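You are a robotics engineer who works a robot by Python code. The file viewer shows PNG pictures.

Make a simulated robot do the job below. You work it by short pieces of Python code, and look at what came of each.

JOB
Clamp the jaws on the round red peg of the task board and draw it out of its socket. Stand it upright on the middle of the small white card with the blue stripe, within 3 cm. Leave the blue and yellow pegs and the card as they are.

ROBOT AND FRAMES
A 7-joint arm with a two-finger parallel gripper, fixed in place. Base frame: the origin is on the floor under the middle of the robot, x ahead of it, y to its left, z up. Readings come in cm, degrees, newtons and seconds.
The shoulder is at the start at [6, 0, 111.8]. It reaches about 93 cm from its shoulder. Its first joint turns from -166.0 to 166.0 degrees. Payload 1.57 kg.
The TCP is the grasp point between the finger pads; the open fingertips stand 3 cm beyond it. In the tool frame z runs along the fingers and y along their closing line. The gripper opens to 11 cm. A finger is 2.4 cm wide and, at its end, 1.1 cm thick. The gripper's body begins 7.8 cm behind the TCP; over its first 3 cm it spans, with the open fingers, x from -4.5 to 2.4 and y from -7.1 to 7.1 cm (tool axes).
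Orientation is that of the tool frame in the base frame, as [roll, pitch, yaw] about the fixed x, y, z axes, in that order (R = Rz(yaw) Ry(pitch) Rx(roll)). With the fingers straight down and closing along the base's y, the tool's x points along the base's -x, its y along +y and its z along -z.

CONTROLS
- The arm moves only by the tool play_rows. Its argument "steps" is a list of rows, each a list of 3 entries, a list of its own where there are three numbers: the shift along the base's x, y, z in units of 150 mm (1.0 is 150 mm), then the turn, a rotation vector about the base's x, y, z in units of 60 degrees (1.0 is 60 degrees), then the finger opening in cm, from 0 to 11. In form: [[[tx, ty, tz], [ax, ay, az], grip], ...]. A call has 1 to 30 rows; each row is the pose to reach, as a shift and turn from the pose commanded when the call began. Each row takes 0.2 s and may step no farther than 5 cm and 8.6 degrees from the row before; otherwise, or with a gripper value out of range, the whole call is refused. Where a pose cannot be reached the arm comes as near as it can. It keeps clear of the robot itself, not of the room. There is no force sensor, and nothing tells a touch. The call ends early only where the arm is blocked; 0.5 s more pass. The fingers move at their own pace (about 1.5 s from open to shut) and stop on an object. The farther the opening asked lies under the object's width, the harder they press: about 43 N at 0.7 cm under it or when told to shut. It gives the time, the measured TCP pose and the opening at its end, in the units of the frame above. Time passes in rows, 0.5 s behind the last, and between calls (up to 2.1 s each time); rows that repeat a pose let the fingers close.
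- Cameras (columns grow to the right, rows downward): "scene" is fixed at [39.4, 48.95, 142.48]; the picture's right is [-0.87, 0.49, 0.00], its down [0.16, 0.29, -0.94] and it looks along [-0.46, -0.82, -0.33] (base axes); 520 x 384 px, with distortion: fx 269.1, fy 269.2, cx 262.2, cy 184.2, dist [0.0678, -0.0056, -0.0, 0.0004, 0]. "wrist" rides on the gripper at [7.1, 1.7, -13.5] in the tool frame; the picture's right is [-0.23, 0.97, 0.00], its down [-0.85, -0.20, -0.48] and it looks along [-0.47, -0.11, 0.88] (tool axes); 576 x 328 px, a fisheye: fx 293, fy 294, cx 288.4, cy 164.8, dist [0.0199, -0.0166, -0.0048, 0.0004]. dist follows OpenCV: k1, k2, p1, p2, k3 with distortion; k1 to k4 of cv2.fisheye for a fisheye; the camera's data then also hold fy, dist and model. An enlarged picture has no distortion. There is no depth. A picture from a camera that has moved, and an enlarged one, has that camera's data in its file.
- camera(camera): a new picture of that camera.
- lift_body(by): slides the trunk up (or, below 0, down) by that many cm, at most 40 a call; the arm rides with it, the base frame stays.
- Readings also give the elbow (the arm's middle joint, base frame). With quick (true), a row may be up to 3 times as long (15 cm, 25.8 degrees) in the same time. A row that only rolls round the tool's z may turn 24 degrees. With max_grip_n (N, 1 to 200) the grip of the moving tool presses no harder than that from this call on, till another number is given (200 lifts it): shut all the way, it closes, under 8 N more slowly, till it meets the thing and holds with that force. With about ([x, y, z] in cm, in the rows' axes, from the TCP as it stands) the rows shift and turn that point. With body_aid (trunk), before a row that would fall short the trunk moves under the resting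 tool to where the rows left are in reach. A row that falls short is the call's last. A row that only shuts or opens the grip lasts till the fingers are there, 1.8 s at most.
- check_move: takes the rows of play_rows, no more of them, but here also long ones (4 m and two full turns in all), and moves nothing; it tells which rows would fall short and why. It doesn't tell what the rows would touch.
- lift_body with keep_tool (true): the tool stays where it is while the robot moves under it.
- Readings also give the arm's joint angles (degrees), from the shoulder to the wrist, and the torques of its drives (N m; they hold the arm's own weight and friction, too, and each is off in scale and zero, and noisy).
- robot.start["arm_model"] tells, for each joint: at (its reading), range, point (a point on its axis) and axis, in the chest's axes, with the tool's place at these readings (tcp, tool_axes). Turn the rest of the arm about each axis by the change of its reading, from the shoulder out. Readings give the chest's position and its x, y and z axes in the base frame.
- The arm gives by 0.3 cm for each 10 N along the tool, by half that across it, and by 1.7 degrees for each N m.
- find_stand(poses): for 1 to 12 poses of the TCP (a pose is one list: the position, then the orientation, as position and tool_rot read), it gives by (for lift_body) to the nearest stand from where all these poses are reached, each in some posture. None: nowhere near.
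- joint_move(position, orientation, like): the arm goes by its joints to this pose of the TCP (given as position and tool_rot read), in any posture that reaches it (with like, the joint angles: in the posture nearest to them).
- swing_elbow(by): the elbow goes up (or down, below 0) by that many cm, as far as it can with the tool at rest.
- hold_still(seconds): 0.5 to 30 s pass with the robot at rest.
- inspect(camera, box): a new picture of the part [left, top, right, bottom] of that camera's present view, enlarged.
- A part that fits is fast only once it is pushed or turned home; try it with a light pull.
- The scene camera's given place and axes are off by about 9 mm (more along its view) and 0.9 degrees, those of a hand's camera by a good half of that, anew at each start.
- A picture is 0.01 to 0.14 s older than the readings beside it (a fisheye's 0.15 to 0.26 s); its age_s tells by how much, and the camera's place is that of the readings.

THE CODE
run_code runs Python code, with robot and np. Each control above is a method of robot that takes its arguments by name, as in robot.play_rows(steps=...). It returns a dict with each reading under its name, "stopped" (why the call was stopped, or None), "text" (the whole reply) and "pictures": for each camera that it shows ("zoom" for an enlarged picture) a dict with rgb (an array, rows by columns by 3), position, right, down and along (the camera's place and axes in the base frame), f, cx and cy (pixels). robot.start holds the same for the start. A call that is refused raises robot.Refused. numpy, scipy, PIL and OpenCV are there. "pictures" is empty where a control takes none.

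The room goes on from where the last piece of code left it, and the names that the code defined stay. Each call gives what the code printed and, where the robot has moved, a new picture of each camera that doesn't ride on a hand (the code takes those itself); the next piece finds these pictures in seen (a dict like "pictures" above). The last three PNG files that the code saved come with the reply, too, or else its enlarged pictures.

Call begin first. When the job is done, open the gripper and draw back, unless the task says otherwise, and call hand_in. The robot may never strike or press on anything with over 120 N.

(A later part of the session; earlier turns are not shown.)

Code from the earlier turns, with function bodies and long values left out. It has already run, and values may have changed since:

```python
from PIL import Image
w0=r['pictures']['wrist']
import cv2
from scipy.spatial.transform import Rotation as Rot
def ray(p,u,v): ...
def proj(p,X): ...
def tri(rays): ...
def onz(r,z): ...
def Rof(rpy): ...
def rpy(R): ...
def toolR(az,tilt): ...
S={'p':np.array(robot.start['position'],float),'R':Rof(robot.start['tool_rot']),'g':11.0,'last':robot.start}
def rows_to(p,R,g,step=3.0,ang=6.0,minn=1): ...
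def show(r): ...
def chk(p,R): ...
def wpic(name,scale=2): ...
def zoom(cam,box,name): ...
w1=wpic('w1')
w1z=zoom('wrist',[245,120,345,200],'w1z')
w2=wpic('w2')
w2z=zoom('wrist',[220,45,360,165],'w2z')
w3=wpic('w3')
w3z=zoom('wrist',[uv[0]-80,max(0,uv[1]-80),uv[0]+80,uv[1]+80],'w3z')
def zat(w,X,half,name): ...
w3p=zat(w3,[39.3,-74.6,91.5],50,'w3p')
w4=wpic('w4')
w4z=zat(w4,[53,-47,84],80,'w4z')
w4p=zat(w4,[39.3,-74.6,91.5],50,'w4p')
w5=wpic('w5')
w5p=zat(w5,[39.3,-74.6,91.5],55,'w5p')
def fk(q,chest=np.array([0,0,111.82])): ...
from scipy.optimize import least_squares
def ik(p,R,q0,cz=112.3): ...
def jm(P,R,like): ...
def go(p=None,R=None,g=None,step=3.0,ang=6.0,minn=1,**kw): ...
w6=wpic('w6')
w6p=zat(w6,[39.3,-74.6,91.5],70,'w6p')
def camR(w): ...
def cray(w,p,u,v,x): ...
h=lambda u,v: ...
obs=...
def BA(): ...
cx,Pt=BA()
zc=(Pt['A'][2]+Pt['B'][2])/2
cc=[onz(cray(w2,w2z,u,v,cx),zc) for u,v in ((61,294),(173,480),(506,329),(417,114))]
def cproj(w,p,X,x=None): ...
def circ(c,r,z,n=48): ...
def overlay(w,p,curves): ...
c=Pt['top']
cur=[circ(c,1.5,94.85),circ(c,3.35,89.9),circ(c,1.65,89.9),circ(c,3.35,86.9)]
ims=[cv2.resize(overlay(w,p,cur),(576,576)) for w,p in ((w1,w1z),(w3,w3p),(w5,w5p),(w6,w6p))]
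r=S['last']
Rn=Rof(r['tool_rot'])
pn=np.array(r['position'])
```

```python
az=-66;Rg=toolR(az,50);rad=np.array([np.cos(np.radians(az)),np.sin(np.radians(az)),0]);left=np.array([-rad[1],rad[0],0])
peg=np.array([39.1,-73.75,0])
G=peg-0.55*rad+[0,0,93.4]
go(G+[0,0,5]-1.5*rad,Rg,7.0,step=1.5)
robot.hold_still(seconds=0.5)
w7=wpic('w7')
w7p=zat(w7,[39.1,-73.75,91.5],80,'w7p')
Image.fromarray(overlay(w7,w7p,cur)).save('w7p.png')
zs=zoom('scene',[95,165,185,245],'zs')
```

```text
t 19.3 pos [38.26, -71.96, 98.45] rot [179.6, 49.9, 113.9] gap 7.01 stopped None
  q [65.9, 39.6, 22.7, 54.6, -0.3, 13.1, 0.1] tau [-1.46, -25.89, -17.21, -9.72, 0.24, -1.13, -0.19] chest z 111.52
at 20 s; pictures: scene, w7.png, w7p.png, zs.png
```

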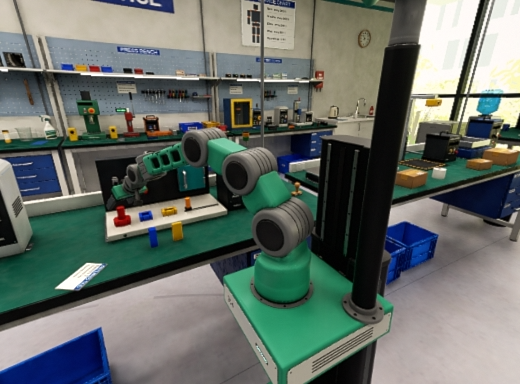

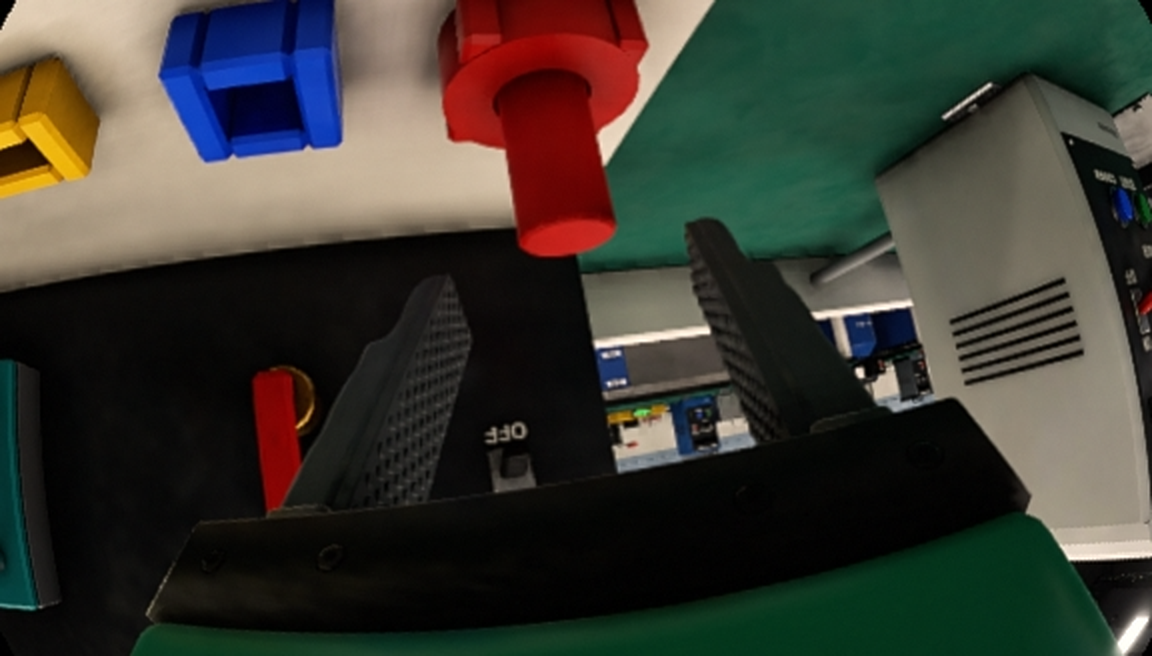

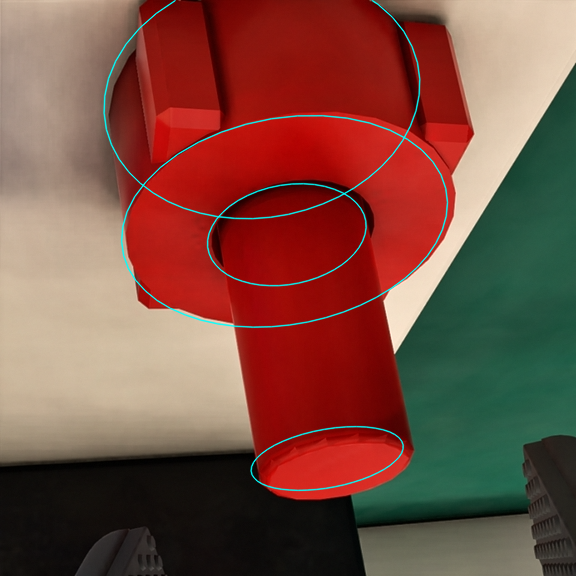

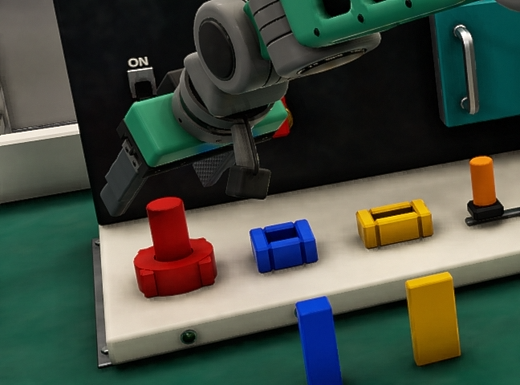

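```python
G=G+0.08*left
go(G+[0,0,3],step=1.0)
go(G,step=0.8)
robot.hold_still(seconds=0.5)
w8=wpic('w8')
w8p=zat(w8,[39.1,-73.75,92.0],95,'w8p')
Image.fromarray(overlay(w8,w8p,cur)).save('w8p.png')
zs=zoom('scene',[95,175,165,245],'zs')
```

```text
t 20.7 pos [39.06, -73.39, 96.37] rot [179.7, 49.9, 114.0] gap 7.01 stopped None
  q [65.8, 45.7, 21.1, 49.7, -0.2, 13.6, 0.2] tau [-0.32, -26.53, -17.65, -10.1, 0.06, -1.16, -0.25] chest z 111.52
t 21.9 pos [39.04, -73.39, 93.54] rot [179.6, 49.9, 113.9] gap 7.01 stopped None
  q [65.9, 48.5, 21.8, 48.8, -0.2, 11.0, 0.2] tau [-0.84, -26.93, -17.24, -9.33, 0.05, -1.13, -0.28] chest z 111.52
at 22 s; pictures: scene, w8.png, w8p.png, zs.png
```

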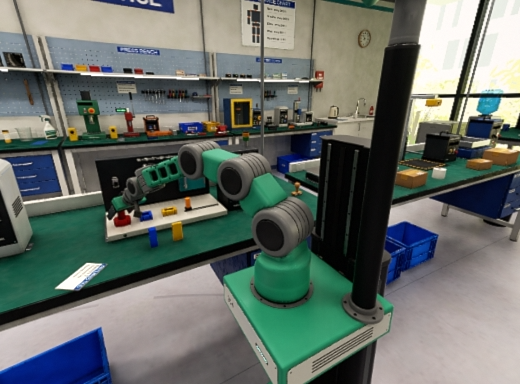

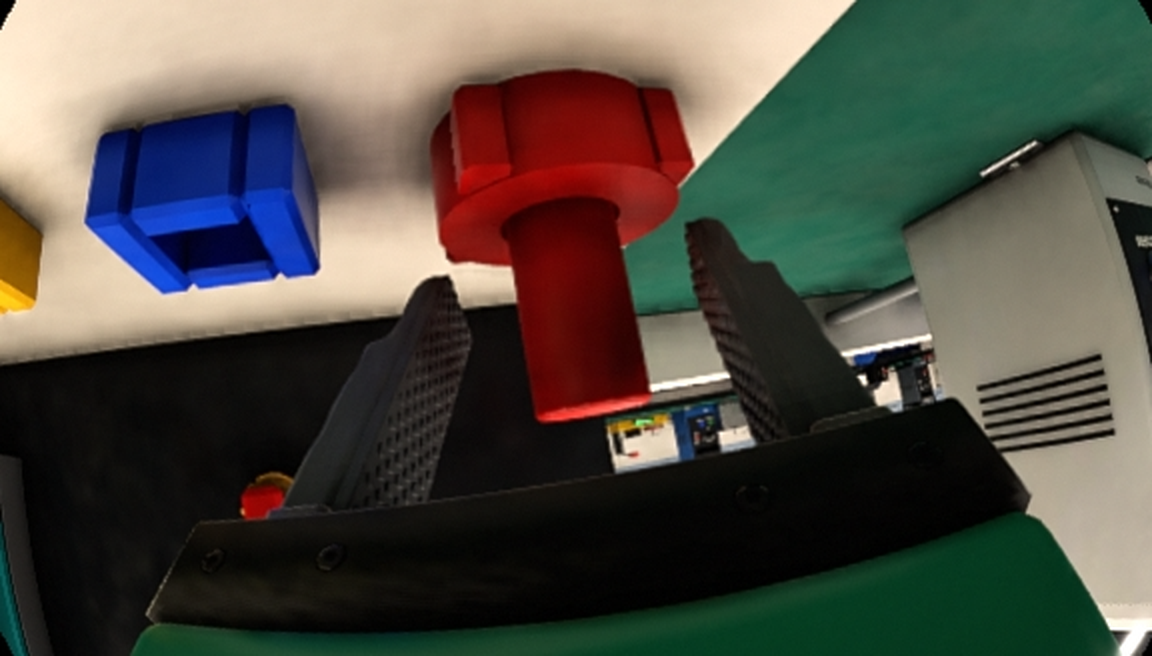

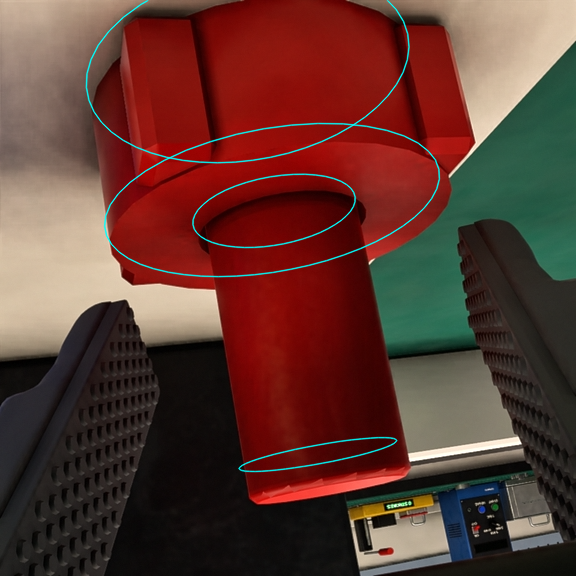

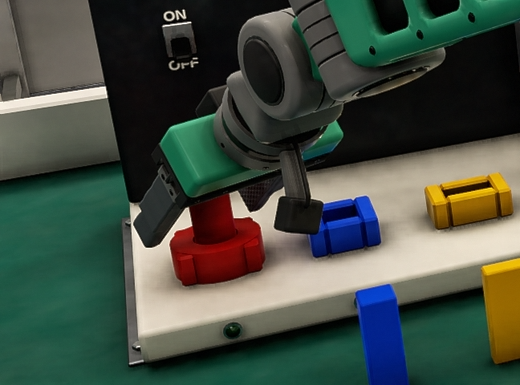

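```python
obs['top']+= [(w7,w7p,335,466),(w8,w8p,329,483)]
obs['lug']+= [(w7,w7p,219,109),(w8,w8p,212,145)]
obs.pop('sock',None)
obs['bl']=[(w6,w6,*h(276,103)),(w7,w7,*h(206,92)),(w8,w8,*h(149,236))]
obs.pop('bl')
cx2,Pt2=BA()
r=robot.hold_still(seconds=0.5);show(r)
Rn=Rof(r['tool_rot']);pn=np.array(r['position'])
for xx in (cx,cx2):
  print('--')
  def tr(p,u,v):
    o,d=cray(w8,p,u,v,xx);return Rn.inv().apply(o-pn),Rn.inv().apply(d)
  for uv in ((125,300),(158,388),(459,228),(468,300)):
    print(uv,onz(tr(w8p,*uv),3))
  # peg from its silhouette
  for a,b in (((248,490),(411,466)),((211,255),(364,228))):
    o,d1=cray(w8,w8p,*a,xx);o,d2=cray(w8,w8p,*b,xx)
    h1=d1[:2]/np.linalg.norm(d1[:2]);h2=d2[:2]/np.linalg.norm(d2[:2])
    an=np.arccos(h1@h2)/2;m=(h1+h2)/np.linalg.norm(h1+h2);D=1.5/np.sin(an)
    c=o[:2]+m*D;z=o[2]+D*np.cos(an)*(d1[2]/np.linalg.norm(d1[:2])+d2[2]/np.linalg.norm(d2[:2]))/2
    print('axis',c,z,'tool',Rn.inv().apply(np.r_[c,z]-pn))
```

```text
cam [-0.28 -0.21  0.42  0.03  0.6  -0.13] sd [0.17 0.26 0.15 0.24 0.25 0.25]
top [ 38.84 -73.    95.41] nominal [ 38.85 -73.33  95.58] [0.36, 0.27, 0.13, 0.13, 0.07, 0.12]
A [ 45.29 -48.44  84.71] nominal [ 45.22 -48.52  85.32] [0.01, 0.07, 0.18, 0.15]
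B [ 51.53 -52.94  84.76] nominal [ 51.48 -53.04  85.3 ] [0.16, 0.17, 0.14, 0.58, 0.29]
C [ 52.83 -38.16  84.63] nominal [ 52.82 -38.25  85.02] [0.11, 0.11]
bc [ 45.28 -90.72  87.15] nominal [ 44.99 -91.26  87.17] [0.46, 0.18, 0.15, 0.51]
or [ 11.34 -71.87  94.32] nominal [ 11.12 -71.6   95.01] [0.09, 0.19, 0.2]
yel [ 20.87 -53.05  92.3 ] nominal [ 20.79 -52.88  92.95] [0.21, 0.08, 0.12, 0.12]
blu [ 29.85 -53.29  92.37] nominal [ 29.8 -53.1  93. ] [0.31, 0.35, 0.04]
lug [ 37.01 -70.15  90.41] nominal [ 36.9  -70.3   90.52] [0.3, 0.17, 0.25, 0.09, 0.02, 0.12, 0.17]
t 22.9 pos [39.0, -73.37, 93.51] rot [179.6, 49.9, 113.9] gap 7.01 stopped None
  q [65.9, 48.4, 21.8, 48.8, -0.2, 11.0, 0.2] tau [-1.3, -27.21, -17.96, -9.78, 0.08, -1.06, -0.22] chest z 111.52
--
(125, 300) [ 1.25 -3.72  3.  ]
(158, 388) [-1.01 -3.67  3.  ]
(459, 228) [1.28 3.59 3.  ]
(468, 300) [-0.38  3.57  3.  ]
axis [ 39.13 -73.37] 95.35416987805434 tool [-1.44  0.13 -1.15]
axis [ 39.12 -73.26] 90.76976938254876 tool [2.13 0.14 1.73]
--
(125, 300) [ 1.22 -3.81  3.  ]
(158, 388) [-1.02 -3.78  3.  ]
(459, 228) [1.21 3.43 3.  ]
(468, 300) [-0.43  3.41  3.  ]
axis [ 39.05 -73.57] 95.32802965778711 tool [-1.52 -0.02 -1.01]
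axis [ 39.07 -73.48] 90.74313240087658 tool [2.03 0.   1.88]
at 23 s; pictures: scene
```

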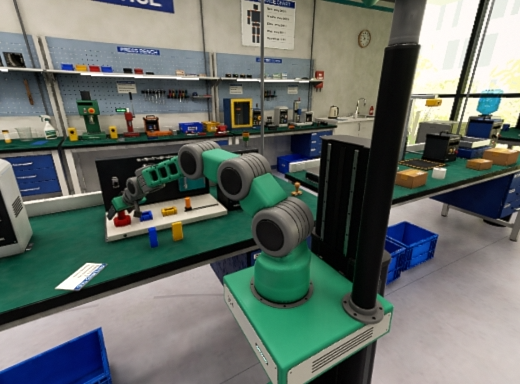

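```python
G=G+0.15*left-0.3*rad+[0,0,0.4]
go(G,minn=2)
go(g=3.8,minn=4)
go(g=0.0,minn=7,max_grip_n=40)
r=robot.hold_still(seconds=0.5);show(r)
w9=wpic('w9')
w9p=zoom('wrist',[190,20,390,220],'w9p')
```

```text
t 23.7 pos [38.88, -72.94, 93.75] rot [179.5, 50.0, 113.9] gap 7.01 stopped None
  q [65.8, 47.0, 22.3, 50.1, -0.1, 10.7, 0.2] tau [-0.87, -27.27, -17.41, -9.67, 0.05, -1.0, -0.21] chest z 111.52
t 25.2 pos [38.88, -72.96, 93.73] rot [179.7, 50.0, 113.9] gap 3.78 stopped None
  q [65.8, 47.0, 22.3, 50.1, -0.1, 10.7, 0.2] tau [-1.15, -26.79, -17.83, -9.64, 0.11, -1.03, -0.21] chest z 111.52
t 27.2 pos [38.88, -72.96, 93.73] rot [179.6, 50.0, 113.9] gap 2.78 stopped None
  q [65.8, 47.0, 22.3, 50.0, -0.1, 10.7, 0.2] tau [-0.96, -26.75, -17.29, -9.49, 0.18, -0.98, -0.23] chest z 111.52
t 27.7 pos [38.88, -72.96, 93.73] rot [179.6, 50.0, 113.9] gap 2.78 stopped None
  q [65.8, 47.0, 22.3, 50.0, -0.1, 10.7, 0.2] tau [-1.02, -26.41, -17.07, -9.59, 0.21, -0.95, -0.2] chest z 111.52
at 28 s; pictures: scene, w9.png, w9p.png
```

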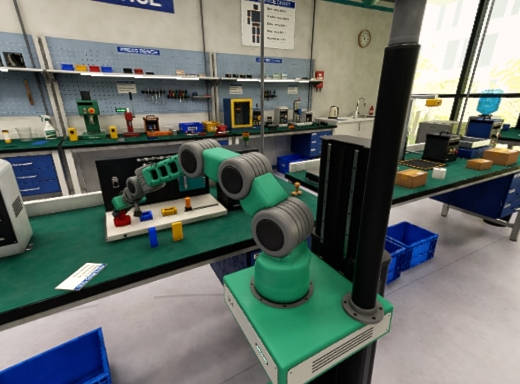

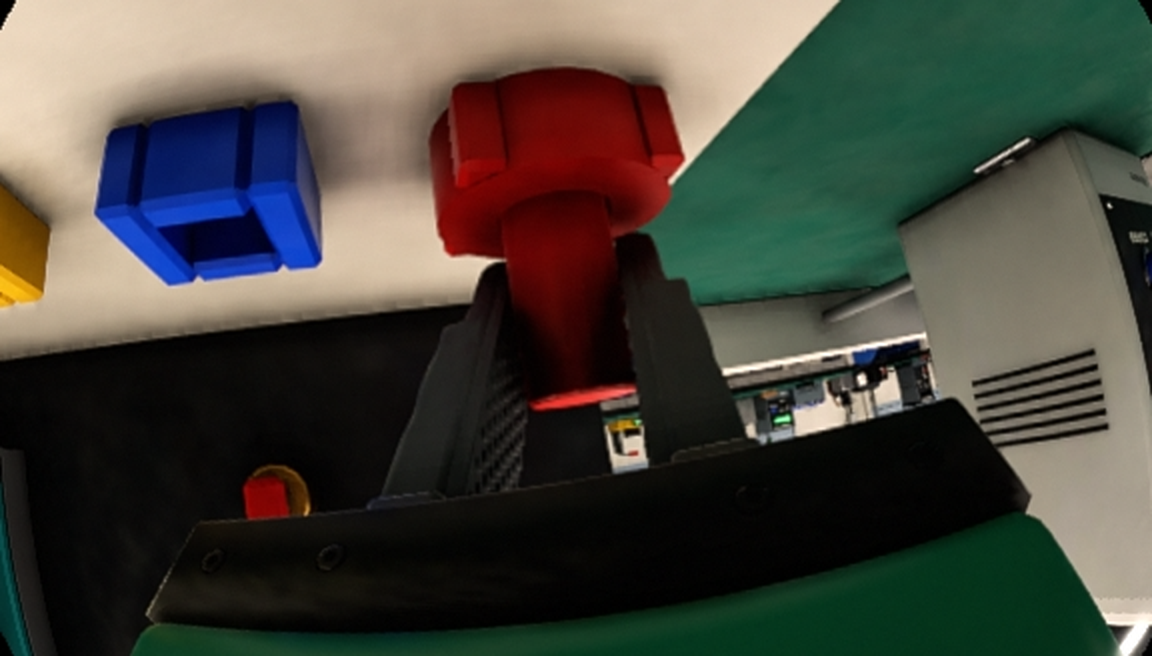

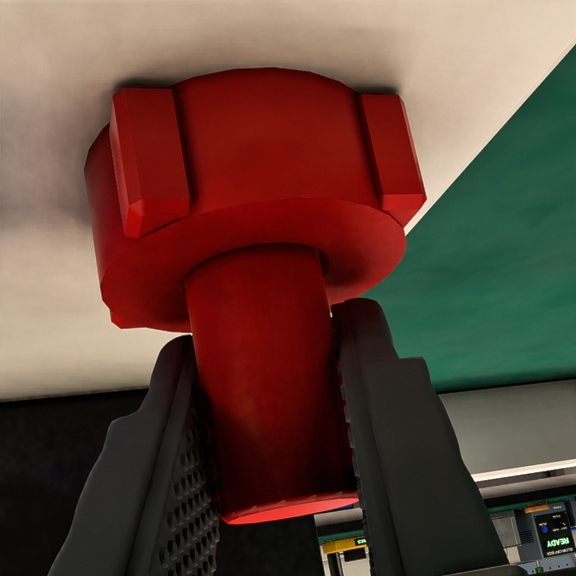

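```python
Gread=np.array(S['last']['position'])
go(G+[0,0,1.0],step=0.25)
r=robot.hold_still(seconds=0.5);show(r)
w10p=zoom('wrist',[190,20,390,220],'w10p')
```

```text
t 28.9 pos [39.0, -73.02, 94.78] rot [179.6, 49.9, 113.9] gap 2.78 stopped None
  q [65.7, 46.2, 22.1, 50.3, -0.1, 11.6, 0.2] tau [-1.15, -27.91, -17.99, -9.68, 0.02, -1.29, -0.23] chest z 111.52
t 29.4 pos [39.0, -73.01, 94.78] rot [179.6, 49.9, 113.9] gap 2.78 stopped None
  q [65.7, 46.2, 22.1, 50.3, -0.1, 11.6, 0.2] tau [-1.24, -27.43, -18.19, -10.05, 0.14, -1.2, -0.22] chest z 111.52
at 29 s; pictures: scene, w10p.png
```

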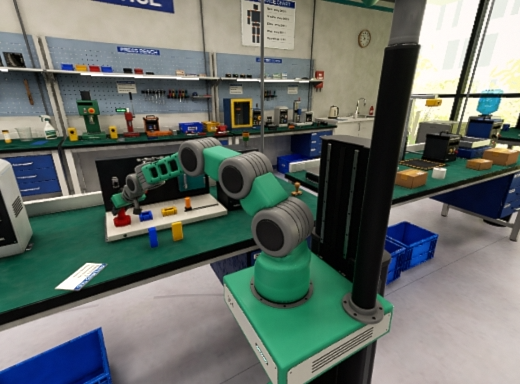

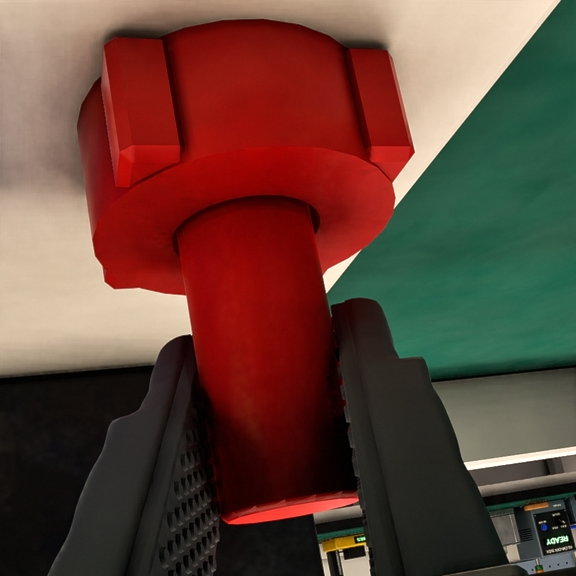

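```python
go(G+[0,0,2.5]-0.05*rad,step=0.3)
w11p=zoom('wrist',[190,20,390,220],'w11p')
if abs(S['last']['position'][2]-(Gread[2]+2.5))<0.3:
    go(G+[0,0,5.5]-0.05*rad,step=0.4)
    r=robot.hold_still(seconds=0.5);show(r)
    w12=wpic('w12')
    w12p=zoom('wrist',[190,20,390,220],'w12p')
```

```text
t 31.0 pos [38.96, -72.84, 96.34] rot [179.6, 49.9, 113.9] gap 2.78 stopped None
  q [65.7, 44.4, 21.9, 51.1, -0.1, 12.7, 0.3] tau [-1.54, -27.49, -18.23, -10.02, 0.15, -1.14, -0.18] chest z 111.52
t 32.8 pos [39.04, -72.85, 99.32] rot [179.6, 50.0, 113.9] gap 2.78 stopped None
  q [65.6, 42.2, 20.9, 51.5, 0.0, 15.5, 0.3] tau [-1.54, -26.33, -18.3, -10.37, 0.22, -1.1, -0.2] chest z 111.52
t 33.3 pos [39.05, -72.86, 99.27] rot [179.5, 49.8, 113.9] gap 2.78 stopped None
  q [65.6, 42.2, 20.9, 51.5, 0.0, 15.5, 0.3] tau [-1.04, -27.11, -18.29, -10.38, 0.09, -1.2, -0.21] chest z 111.52
at 33 s; pictures: scene, w11p.png, w12.png, w12p.png
```

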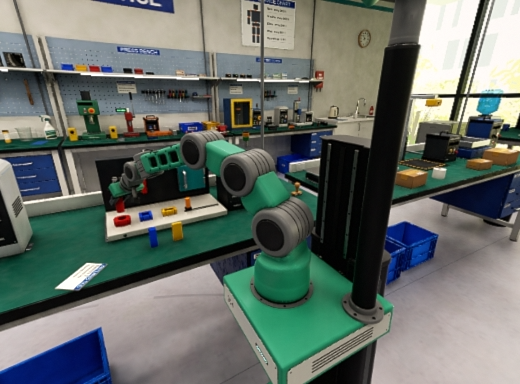

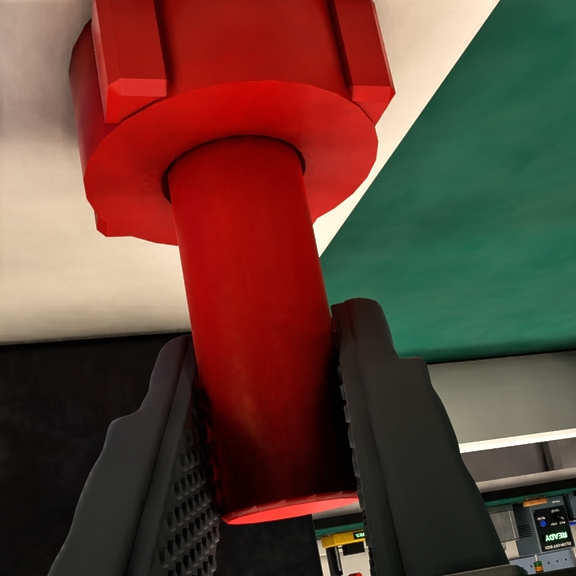

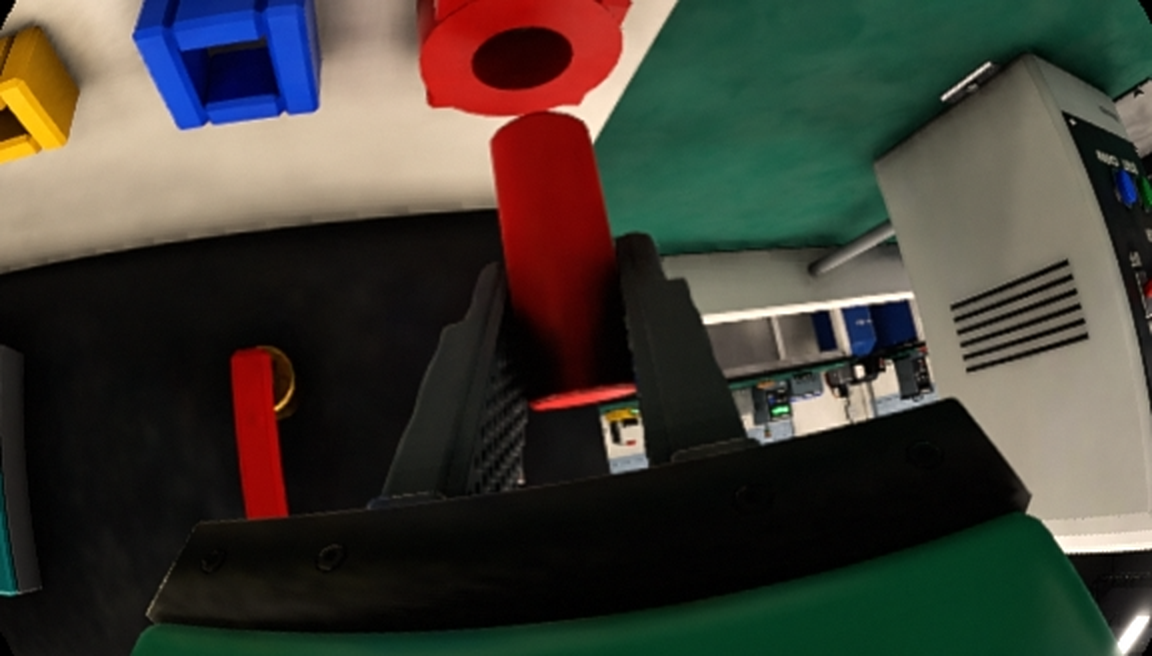

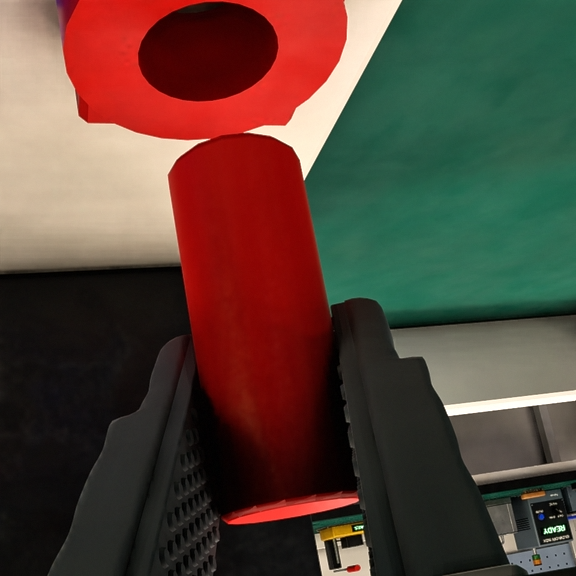

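```python
go(G+[0,0,9]-1.5*rad,step=1.2)
az2=-45;Rp=toolR(az2,50);rad2=np.array([np.cos(np.radians(az2)),np.sin(np.radians(az2)),0]);left2=np.array([-rad2[1],rad2[0],0])
card=np.array([52.2,-45.5,0])
T=card-0.6*rad2
chk(T+[0,0,102],Rp)
go(T+[0,0,102],Rp,step=2.0)
go(T+[0,0,96],step=1.2)
r=robot.hold_still(seconds=0.5);show(r)
w13=wpic('w13')
w13p=zoom('wrist',[190,20,390,220],'w13p')
zs13=zoom('scene',[40,210,130,300],'zs')
```

```text
t 34.6 pos [38.35, -71.54, 102.71] rot [179.5, 49.8, 113.9] gap 2.78 stopped None
  q [65.7, 36.2, 21.4, 55.5, -0.1, 17.0, 0.3] tau [-1.0, -25.95, -18.28, -10.27, 0.07, -1.25, -0.21] chest z 111.52
every row is in reach
t 38.4 pos [51.63, -45.04, 101.99] rot [179.8, 49.9, 134.9] gap 2.78 stopped None
  q [44.3, 4.8, 33.5, 89.1, 0.4, 2.6, 0.5] tau [-1.26, -18.15, -15.96, -9.36, 0.15, -1.31, -0.21] chest z 111.52
t 39.9 pos [51.89, -45.24, 96.02] rot [179.8, 49.9, 134.9] gap 2.78 stopped None
  q [44.3, 10.3, 36.7, 87.7, 0.5, -4.7, 0.6] tau [-1.53, -19.75, -15.77, -8.84, 0.16, -1.14, -0.2] chest z 111.52
t 40.4 pos [51.76, -45.12, 95.98] rot [179.8, 49.9, 134.9] gap 2.78 stopped None
  q [44.3, 10.2, 36.7, 87.8, 0.5, -4.7, 0.6] tau [-0.97, -19.12, -15.96, -8.81, 0.17, -1.17, -0.23] chest z 111.52
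at 40 s; pictures: scene, w13.png, w13p.png, zs.png
```

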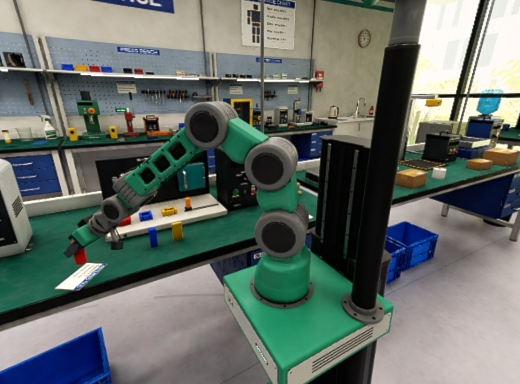

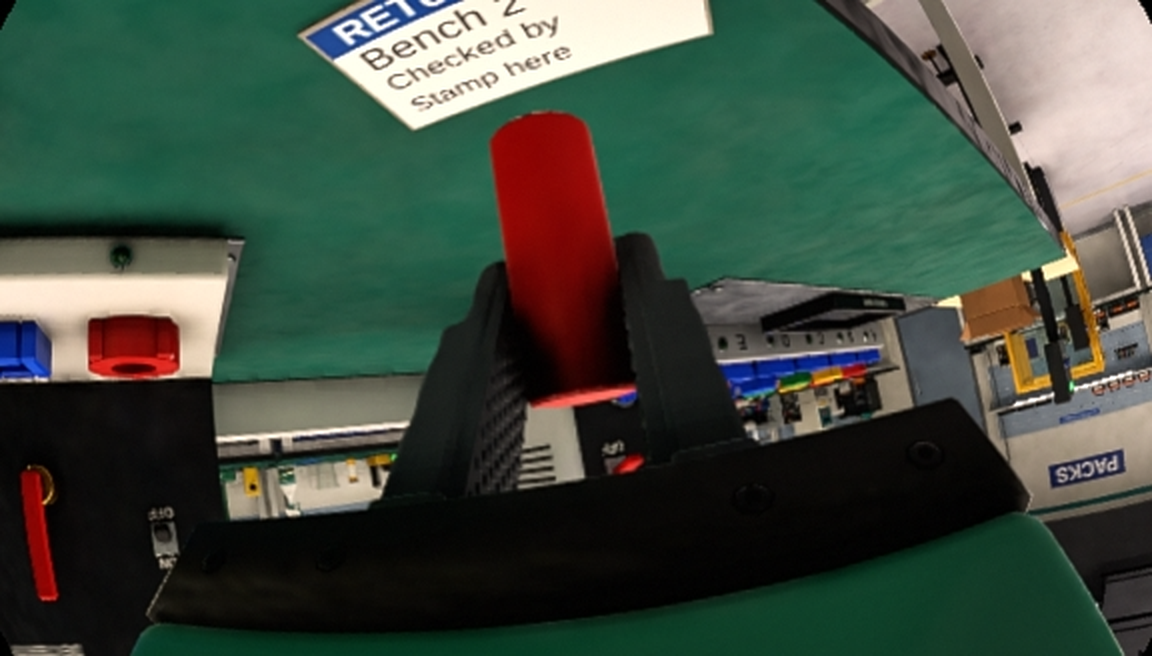

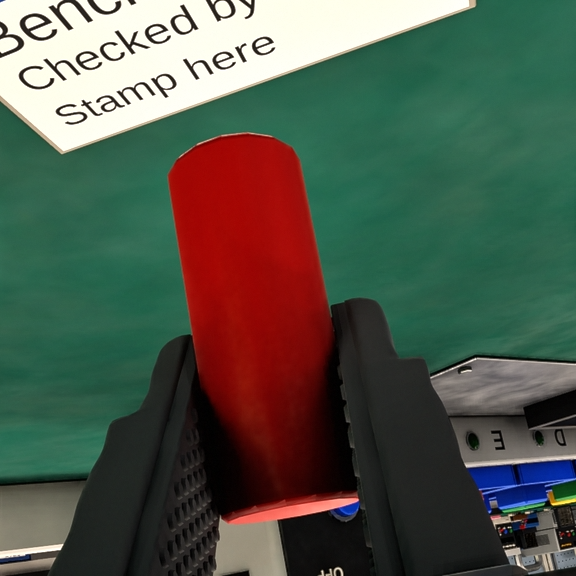

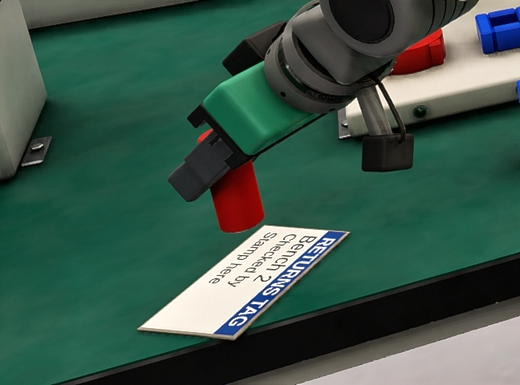

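```python
go(T+[0,0,93],step=0.7)
r=robot.hold_still(seconds=1.0);show(r)
w14=wpic('w14')
w14p=zoom('wrist',[130,0,390,150],'w14p')
zs14=zoom('scene',[50,245,115,300],'zs')
print(w14p['rgb'].shape)
```

```text
t 41.7 pos [51.66, -45.22, 93.01] rot [179.9, 50.1, 134.8] gap 2.78 stopped None
  q [44.5, 13.2, 38.2, 86.7, 0.4, -8.2, 0.5] tau [-1.11, -19.64, -15.68, -8.62, 0.05, -1.22, -0.25] chest z 111.52
t 42.7 pos [51.67, -45.21, 93.0] rot [179.8, 50.0, 135.0] gap 2.78 stopped None
  q [44.5, 13.2, 38.2, 86.7, 0.4, -8.1, 0.5] tau [-1.09, -19.51, -15.78, -8.28, 0.11, -1.17, -0.21] chest z 111.52
(576, 576, 3)
at 43 s; pictures: scene, w14.png, w14p.png, zs.png
```

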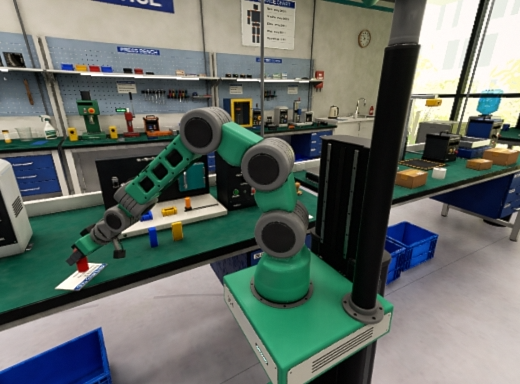

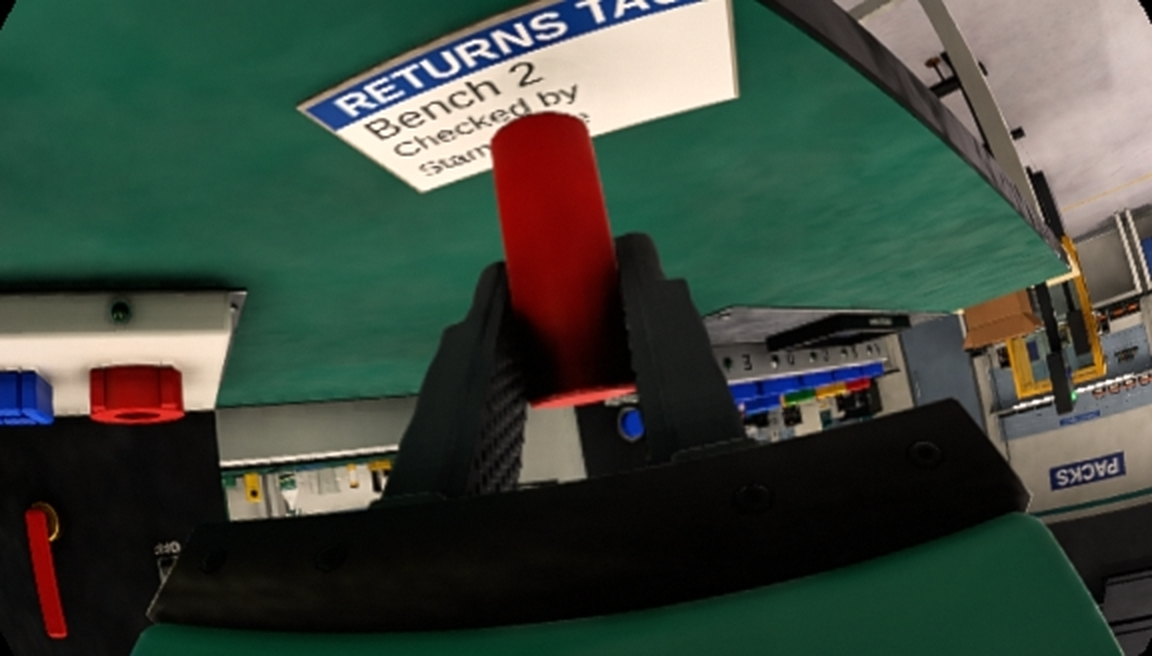

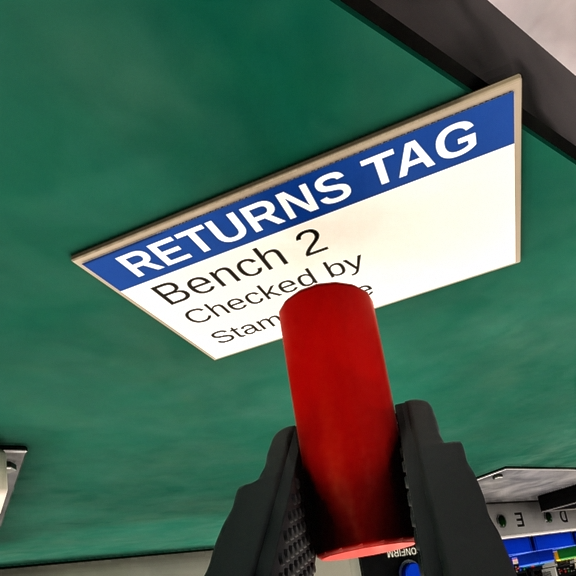

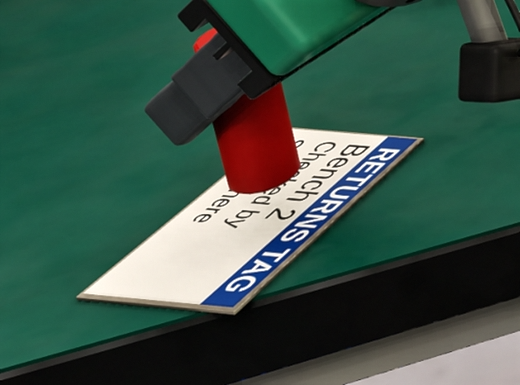

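```python
L,W=12.85,7.7
loc=np.array([[-L/2,W/2,0],[-L/2,-W/2,0],[L/2,-W/2,0],[L/2,W/2,0]])  # A,B,D,C
def fitcard(rays):
    def f(x):
        P=Rot.from_euler('z',x[3],degrees=True).apply(loc)+x[:3]
        return np.concatenate([np.cross(P[i]-o,d) for i,(o,d) in enumerate(rays)])
    s=least_squares(f,[52.2,-45.5,84.5,54]);return s.x,np.abs(s.fun).max()
for xx in (np.zeros(6),cx,cx2):
    c,e=fitcard([cray(w14,w14p,u,v,xx) for u,v in ((71,260),(215,360),(520,262),(521,77))]);print('card',c,e)
    # peg in hand
    out=[]
    for a,b in (((168,175),(300,160)),((190,320),(330,300))):
        o,d1=cray(w13,w13p,*a,xx);o,d2=cray(w13,w13p,*b,xx)
        h1=d1[:2]/np.linalg.norm(d1[:2]);h2=d2[:2]/np.linalg.norm(d2[:2])
        an=np.arccos(h1@h2)/2;m=(h1+h2)/np.linalg.norm(h1+h2);D=1.5/np.sin(an)
        out.append((o[:2]+m*D,D))
    D=np.mean([x[1] for x in out])
    o,d=cray(w14,w14p,325,283,xx);zb=o[2]+(D-1.4)*d[2]/np.linalg.norm(d[:2])
    print(' peg',out,'bottom',zb,'gap',zb-c[2])
c,e=fitcard([ray(zs14,u,v) for u,v in ((423,138),(282,127),(77,295),(236,310))]);print('scene card',c,e)
o,d=ray(zs14,266,193);D=np.linalg.norm(c[:2]-o[:2])-1.45;print('scene gap',o[2]+D*d[2]/np.linalg.norm(d[:2])-c[2], (o+d*(D+1.45)/np.linalg.norm(d[:2]))-c[:3])
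```

```text
card [ 52.24 -45.47  85.19  53.01] 0.02113370349897714
 peg [(array([ 51.95, -45.48]), np.float64(15.359927913118959)), (array([ 51.75, -45.24]), np.float64(15.050239628996215))] bottom 87.16361283737466 gap 1.9768580985539472
card [ 52.34 -45.58  84.89  53.95] 0.026996248236763165
 peg [(array([ 52.07, -45.58]), np.float64(15.324138060225646)), (array([ 51.89, -45.35]), np.float64(15.028618525909057))] bottom 86.8736658936518 gap 1.980799885359687
card [ 52.41 -45.8   84.87  53.64] 0.016121421807406833
 peg [(array([ 52.12, -45.81]), np.float64(15.37311473794438)), (array([ 51.92, -45.57]), np.float64(15.058316377542457))] bottom 86.84688025253735 gap 1.9727773877392423
scene card [ 53.26 -46.91  84.12  53.73] 0.04707866627981616
scene gap 1.7574092484589698 [-0.38 -0.05  0.9 ]
at 43 s; pictures: none, as the robot has not moved
```

```python
T=T+[0.25,-0.1,0]
go(T+[0,0,92.2],step=0.3)
go(T+[0,0,91.4],step=0.2)
r=robot.hold_still(seconds=1.0);show(r)
w15p=zoom('wrist',[130,0,390,150],'w15p')
w15q=zoom('wrist',[220,20,320,110],'w15q')
zs15=zoom('scene',[50,245,115,300],'zs')
```

```text
t 43.6 pos [51.89, -45.21, 92.15] rot [179.8, 50.0, 135.0] gap 2.78 stopped None
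  q [44.2, 14.6, 38.4, 85.8, 0.6, -8.8, 0.7] tau [-1.37, -19.99, -15.45, -8.46, 0.2, -1.24, -0.23] chest z 111.52
t 44.8 pos [51.95, -45.2, 91.47] rot [179.8, 50.0, 135.0] gap 2.78 stopped None
  q [44.2, 15.6, 38.8, 85.2, 0.6, -9.6, 0.7] tau [-0.98, -20.57, -15.74, -8.4, 0.12, -1.14, -0.21] chest z 111.52
t 45.8 pos [51.93, -45.19, 91.49] rot [179.8, 50.0, 135.0] gap 2.78 stopped None
  q [44.2, 15.6, 38.8, 85.2, 0.6, -9.6, 0.7] tau [-1.63, -20.05, -15.82, -8.16, 0.14, -1.23, -0.16] chest z 111.52
at 46 s; pictures: scene, w15p.png, w15q.png, zs.png
```

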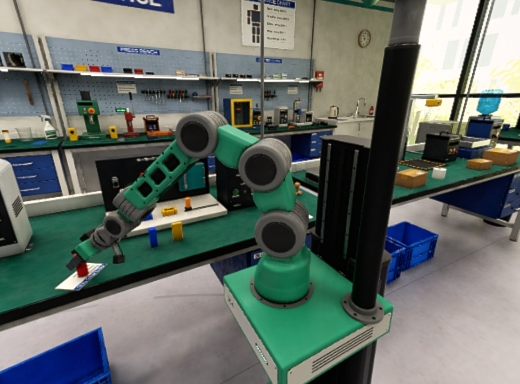

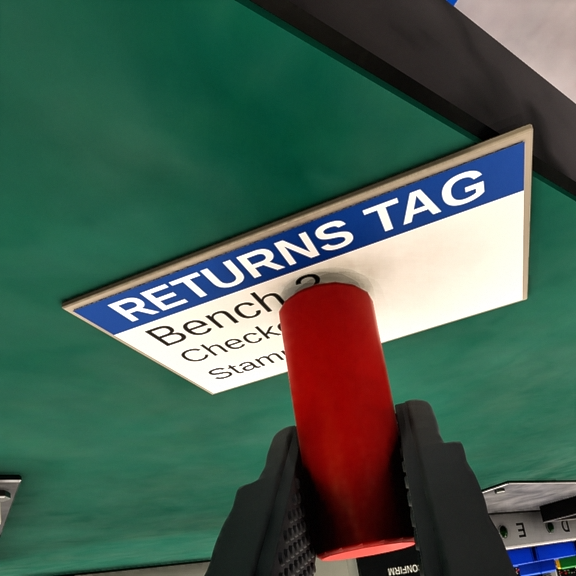

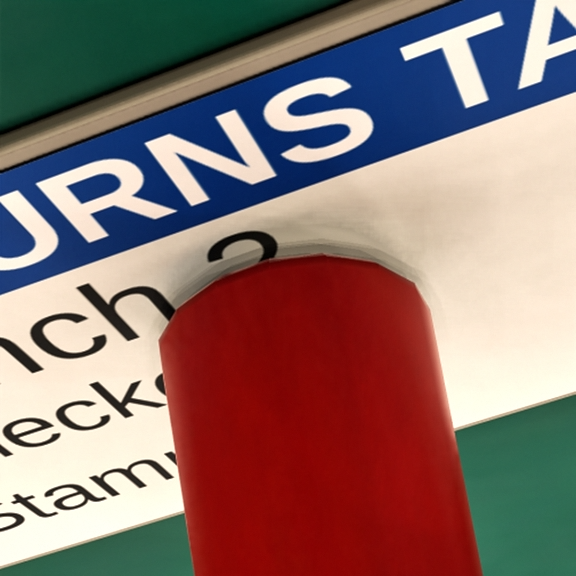

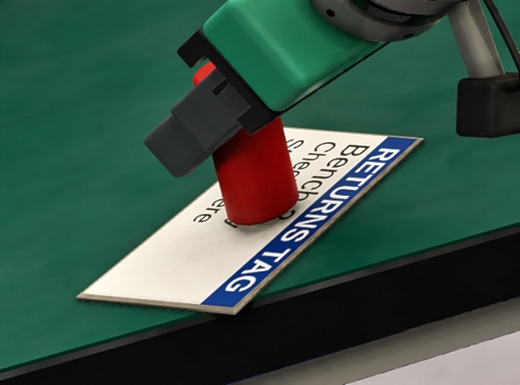

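```python
def taus(n=4):
    return np.mean([robot.hold_still(seconds=0.5)['joint torques'] for _ in range(n)],0)
t0=taus();print(t0)
ims=[w15q['rgb']]
for z in (91.25,91.1,90.95,90.8):
    go(T+[0,0,z],minn=2)
    t=taus();print(z,'dtau',t-t0)
    q=robot.inspect(camera='wrist',box=[220,20,320,110])['pictures']['zoom'];ims.append(q['rgb'])
    if t[5]-t0[5]>0.3 or t[3]-t0[3]>1.0: break
Image.fromarray(np.hstack([i[100:400,100:480] for i in ims])).save('td.png')
zs16=zoom('scene',[50,245,115,300],'zs')
```

```text
[ -1.28 -20.1  -15.73  -8.34   0.1   -1.18  -0.22]
t 48.3 pos [51.88, -45.17, 91.34] rot [179.8, 50.0, 135.0] gap 2.78 stopped None
  q [44.2, 15.6, 38.9, 85.3, 0.5, -9.8, 0.7] tau [-0.91, -20.63, -15.53, -8.17, 0.08, -1.26, -0.25] chest z 111.52
91.25 dtau [ 0.11  0.06  0.06  0.03  0.04 -0.04  0.  ]
t 50.9 pos [51.92, -45.11, 91.18] rot [179.8, 50.0, 135.0] gap 2.78 stopped None
  q [44.2, 15.8, 38.9, 85.2, 0.5, -10.0, 0.7] tau [-1.29, -20.26, -15.65, -8.54, 0.11, -1.23, -0.19] chest z 111.52
91.1 dtau [0.06 0.02 0.01 0.03 0.02 0.   0.01]
t 53.6 pos [52.01, -45.23, 90.99] rot [179.8, 50.0, 135.0] gap 2.78 stopped None
  q [44.2, 16.0, 39.0, 85.1, 0.5, -10.1, 0.7] tau [-1.12, -19.53, -15.54, -8.25, 0.13, -1.28, -0.22] chest z 111.52
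90.95 dtau [ 0.21 -0.   -0.11 -0.13  0.04  0.01  0.01]
t 56.1 pos [52.03, -45.25, 90.97] rot [179.9, 50.1, 134.8] gap 2.78 stopped None
  q [44.2, 16.1, 39.0, 85.0, 0.6, -10.2, 0.7] tau [-1.51, -18.95, -14.33, -7.41, 0.27, -0.69, -0.21] chest z 111.53
90.8 dtau [0.22 2.13 2.24 1.5  0.07 0.63 0.02]
at 58 s; pictures: scene, td.png, zs.png
```

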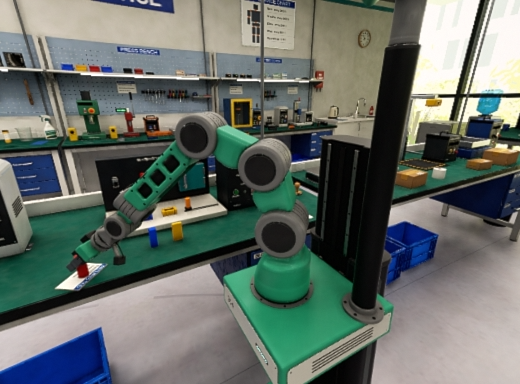

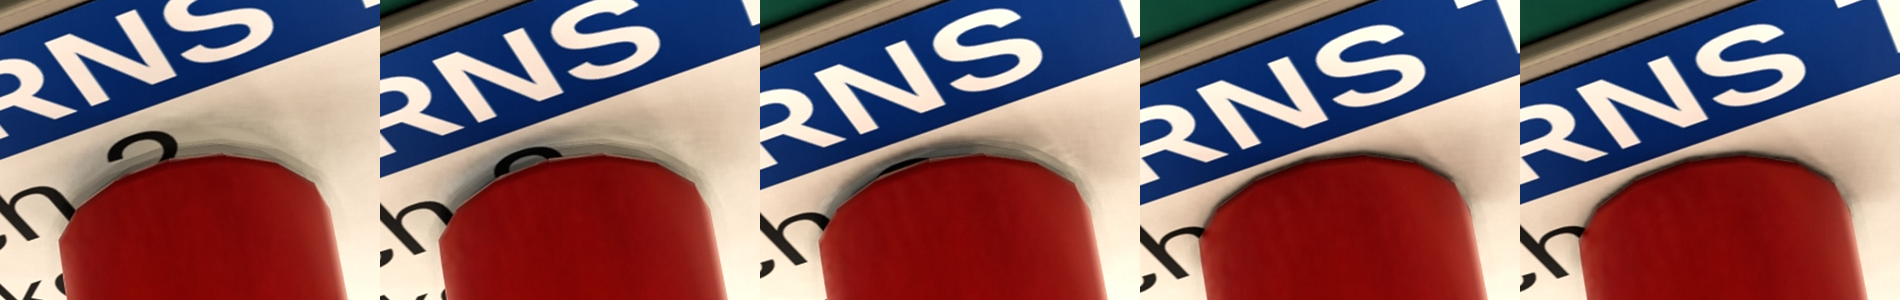

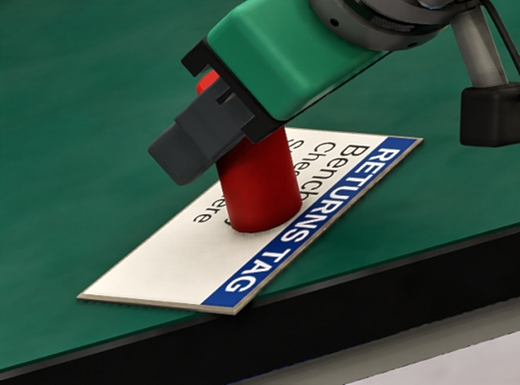

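```python
rows=[[[0,0,0],[0,0,0],g] for g in (2.4,2.8,3.2,3.6,4.0,4.5,5.0,5.6,6.3,7.0,8.0,8.0,8.0)]
r=robot.play_rows(steps=rows);S['g']=8.0;show(r)
r=robot.hold_still(seconds=1.0);show(r)
w17=wpic('w17')
zs17=zoom('scene',[50,245,115,300],'zs')
```

```text
t 62.0 pos [52.05, -45.26, 90.74] rot [179.9, 50.1, 134.8] gap 7.98 stopped None
  q [44.2, 16.2, 39.1, 85.0, 0.6, -10.4, 0.6] tau [-1.08, -19.53, -15.22, -7.99, 0.12, -1.04, -0.19] chest z 111.52
t 63.0 pos [52.05, -45.26, 90.74] rot [-180.0, 50.1, 134.8] gap 7.98 stopped None
  q [44.2, 16.2, 39.1, 85.0, 0.6, -10.4, 0.6] tau [-1.3, -19.67, -15.44, -7.98, 0.14, -1.05, -0.23] chest z 111.52
at 63 s; pictures: scene, w17.png, zs.png
```

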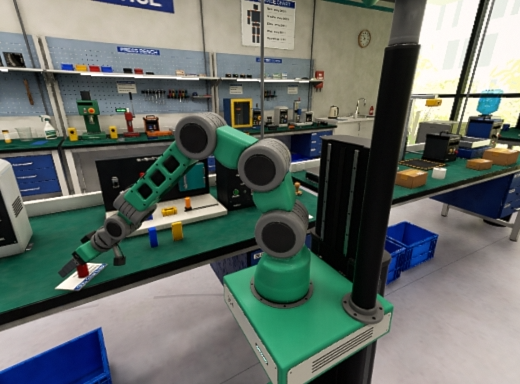

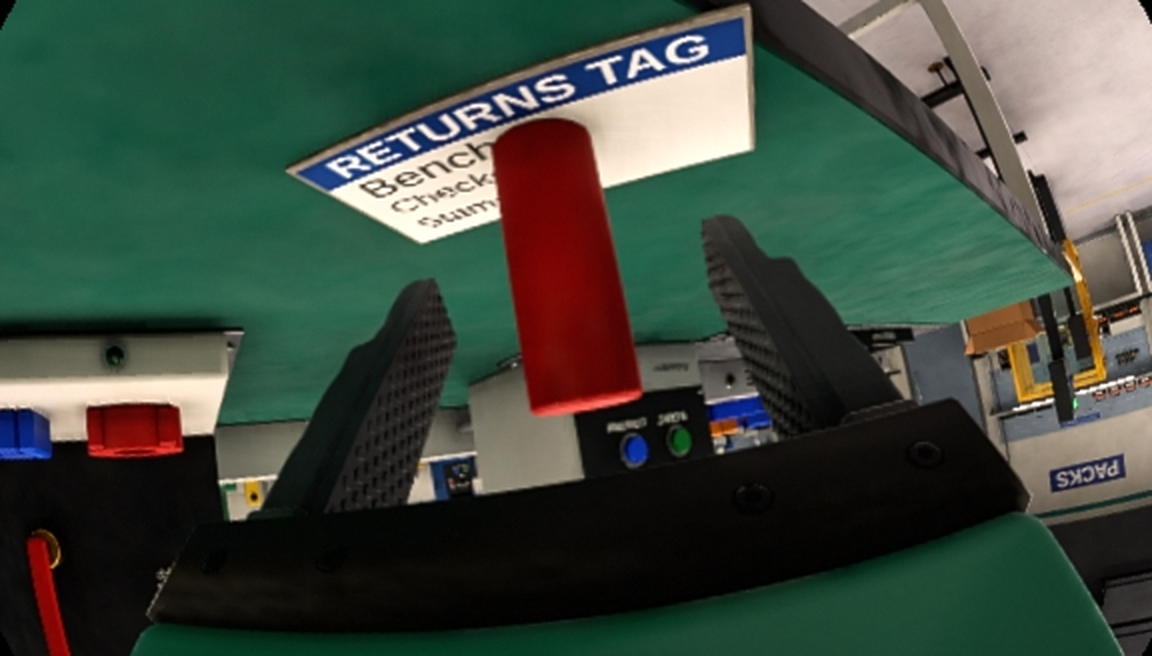

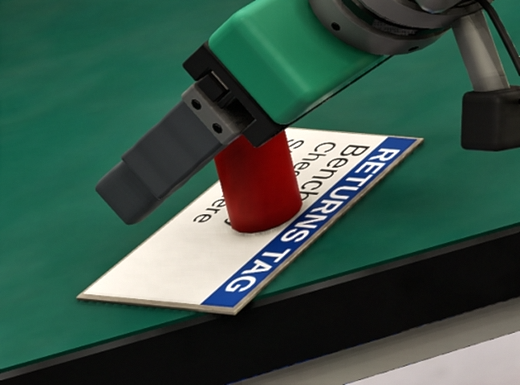

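```python
go(T+[0,0,99]-2*rad2,step=1.0)
go([46,-42,110],toolR(-48,12),11.0,step=2.0)
r=robot.hold_still(seconds=2.0);show(r)
w18=wpic('w18')
w18p=zat(w18,[52.3,-45.6,86],70,'w18p')
zs18=zoom('scene',[40,150,260,310],'zs')
```

```text
t 65.2 pos [50.64, -43.68, 99.04] rot [-180.0, 50.0, 135.0] gap 7.98 stopped None
  q [44.1, 4.0, 36.0, 92.3, 0.7, -2.4, 0.7] tau [-1.42, -17.08, -15.55, -9.22, 0.24, -0.96, -0.22] chest z 111.52
t 67.0 pos [46.09, -41.85, 109.97] rot [179.9, 11.9, 132.0] gap 10.99 stopped None
  q [46.1, 16.2, 16.4, 69.3, 0.8, 66.2, 1.2] tau [-1.47, -19.91, -15.88, -9.66, 0.2, -0.21, -0.27] chest z 111.52
t 69.0 pos [46.09, -41.85, 109.99] rot [179.9, 11.8, 132.0] gap 10.99 stopped None
  q [46.0, 16.3, 16.4, 69.2, 0.9, 66.3, 1.2] tau [-1.09, -19.79, -15.51, -9.71, 0.1, -0.27, -0.21] chest z 111.52
at 69 s; pictures: scene, w18.png, w18p.png, zs.png
```

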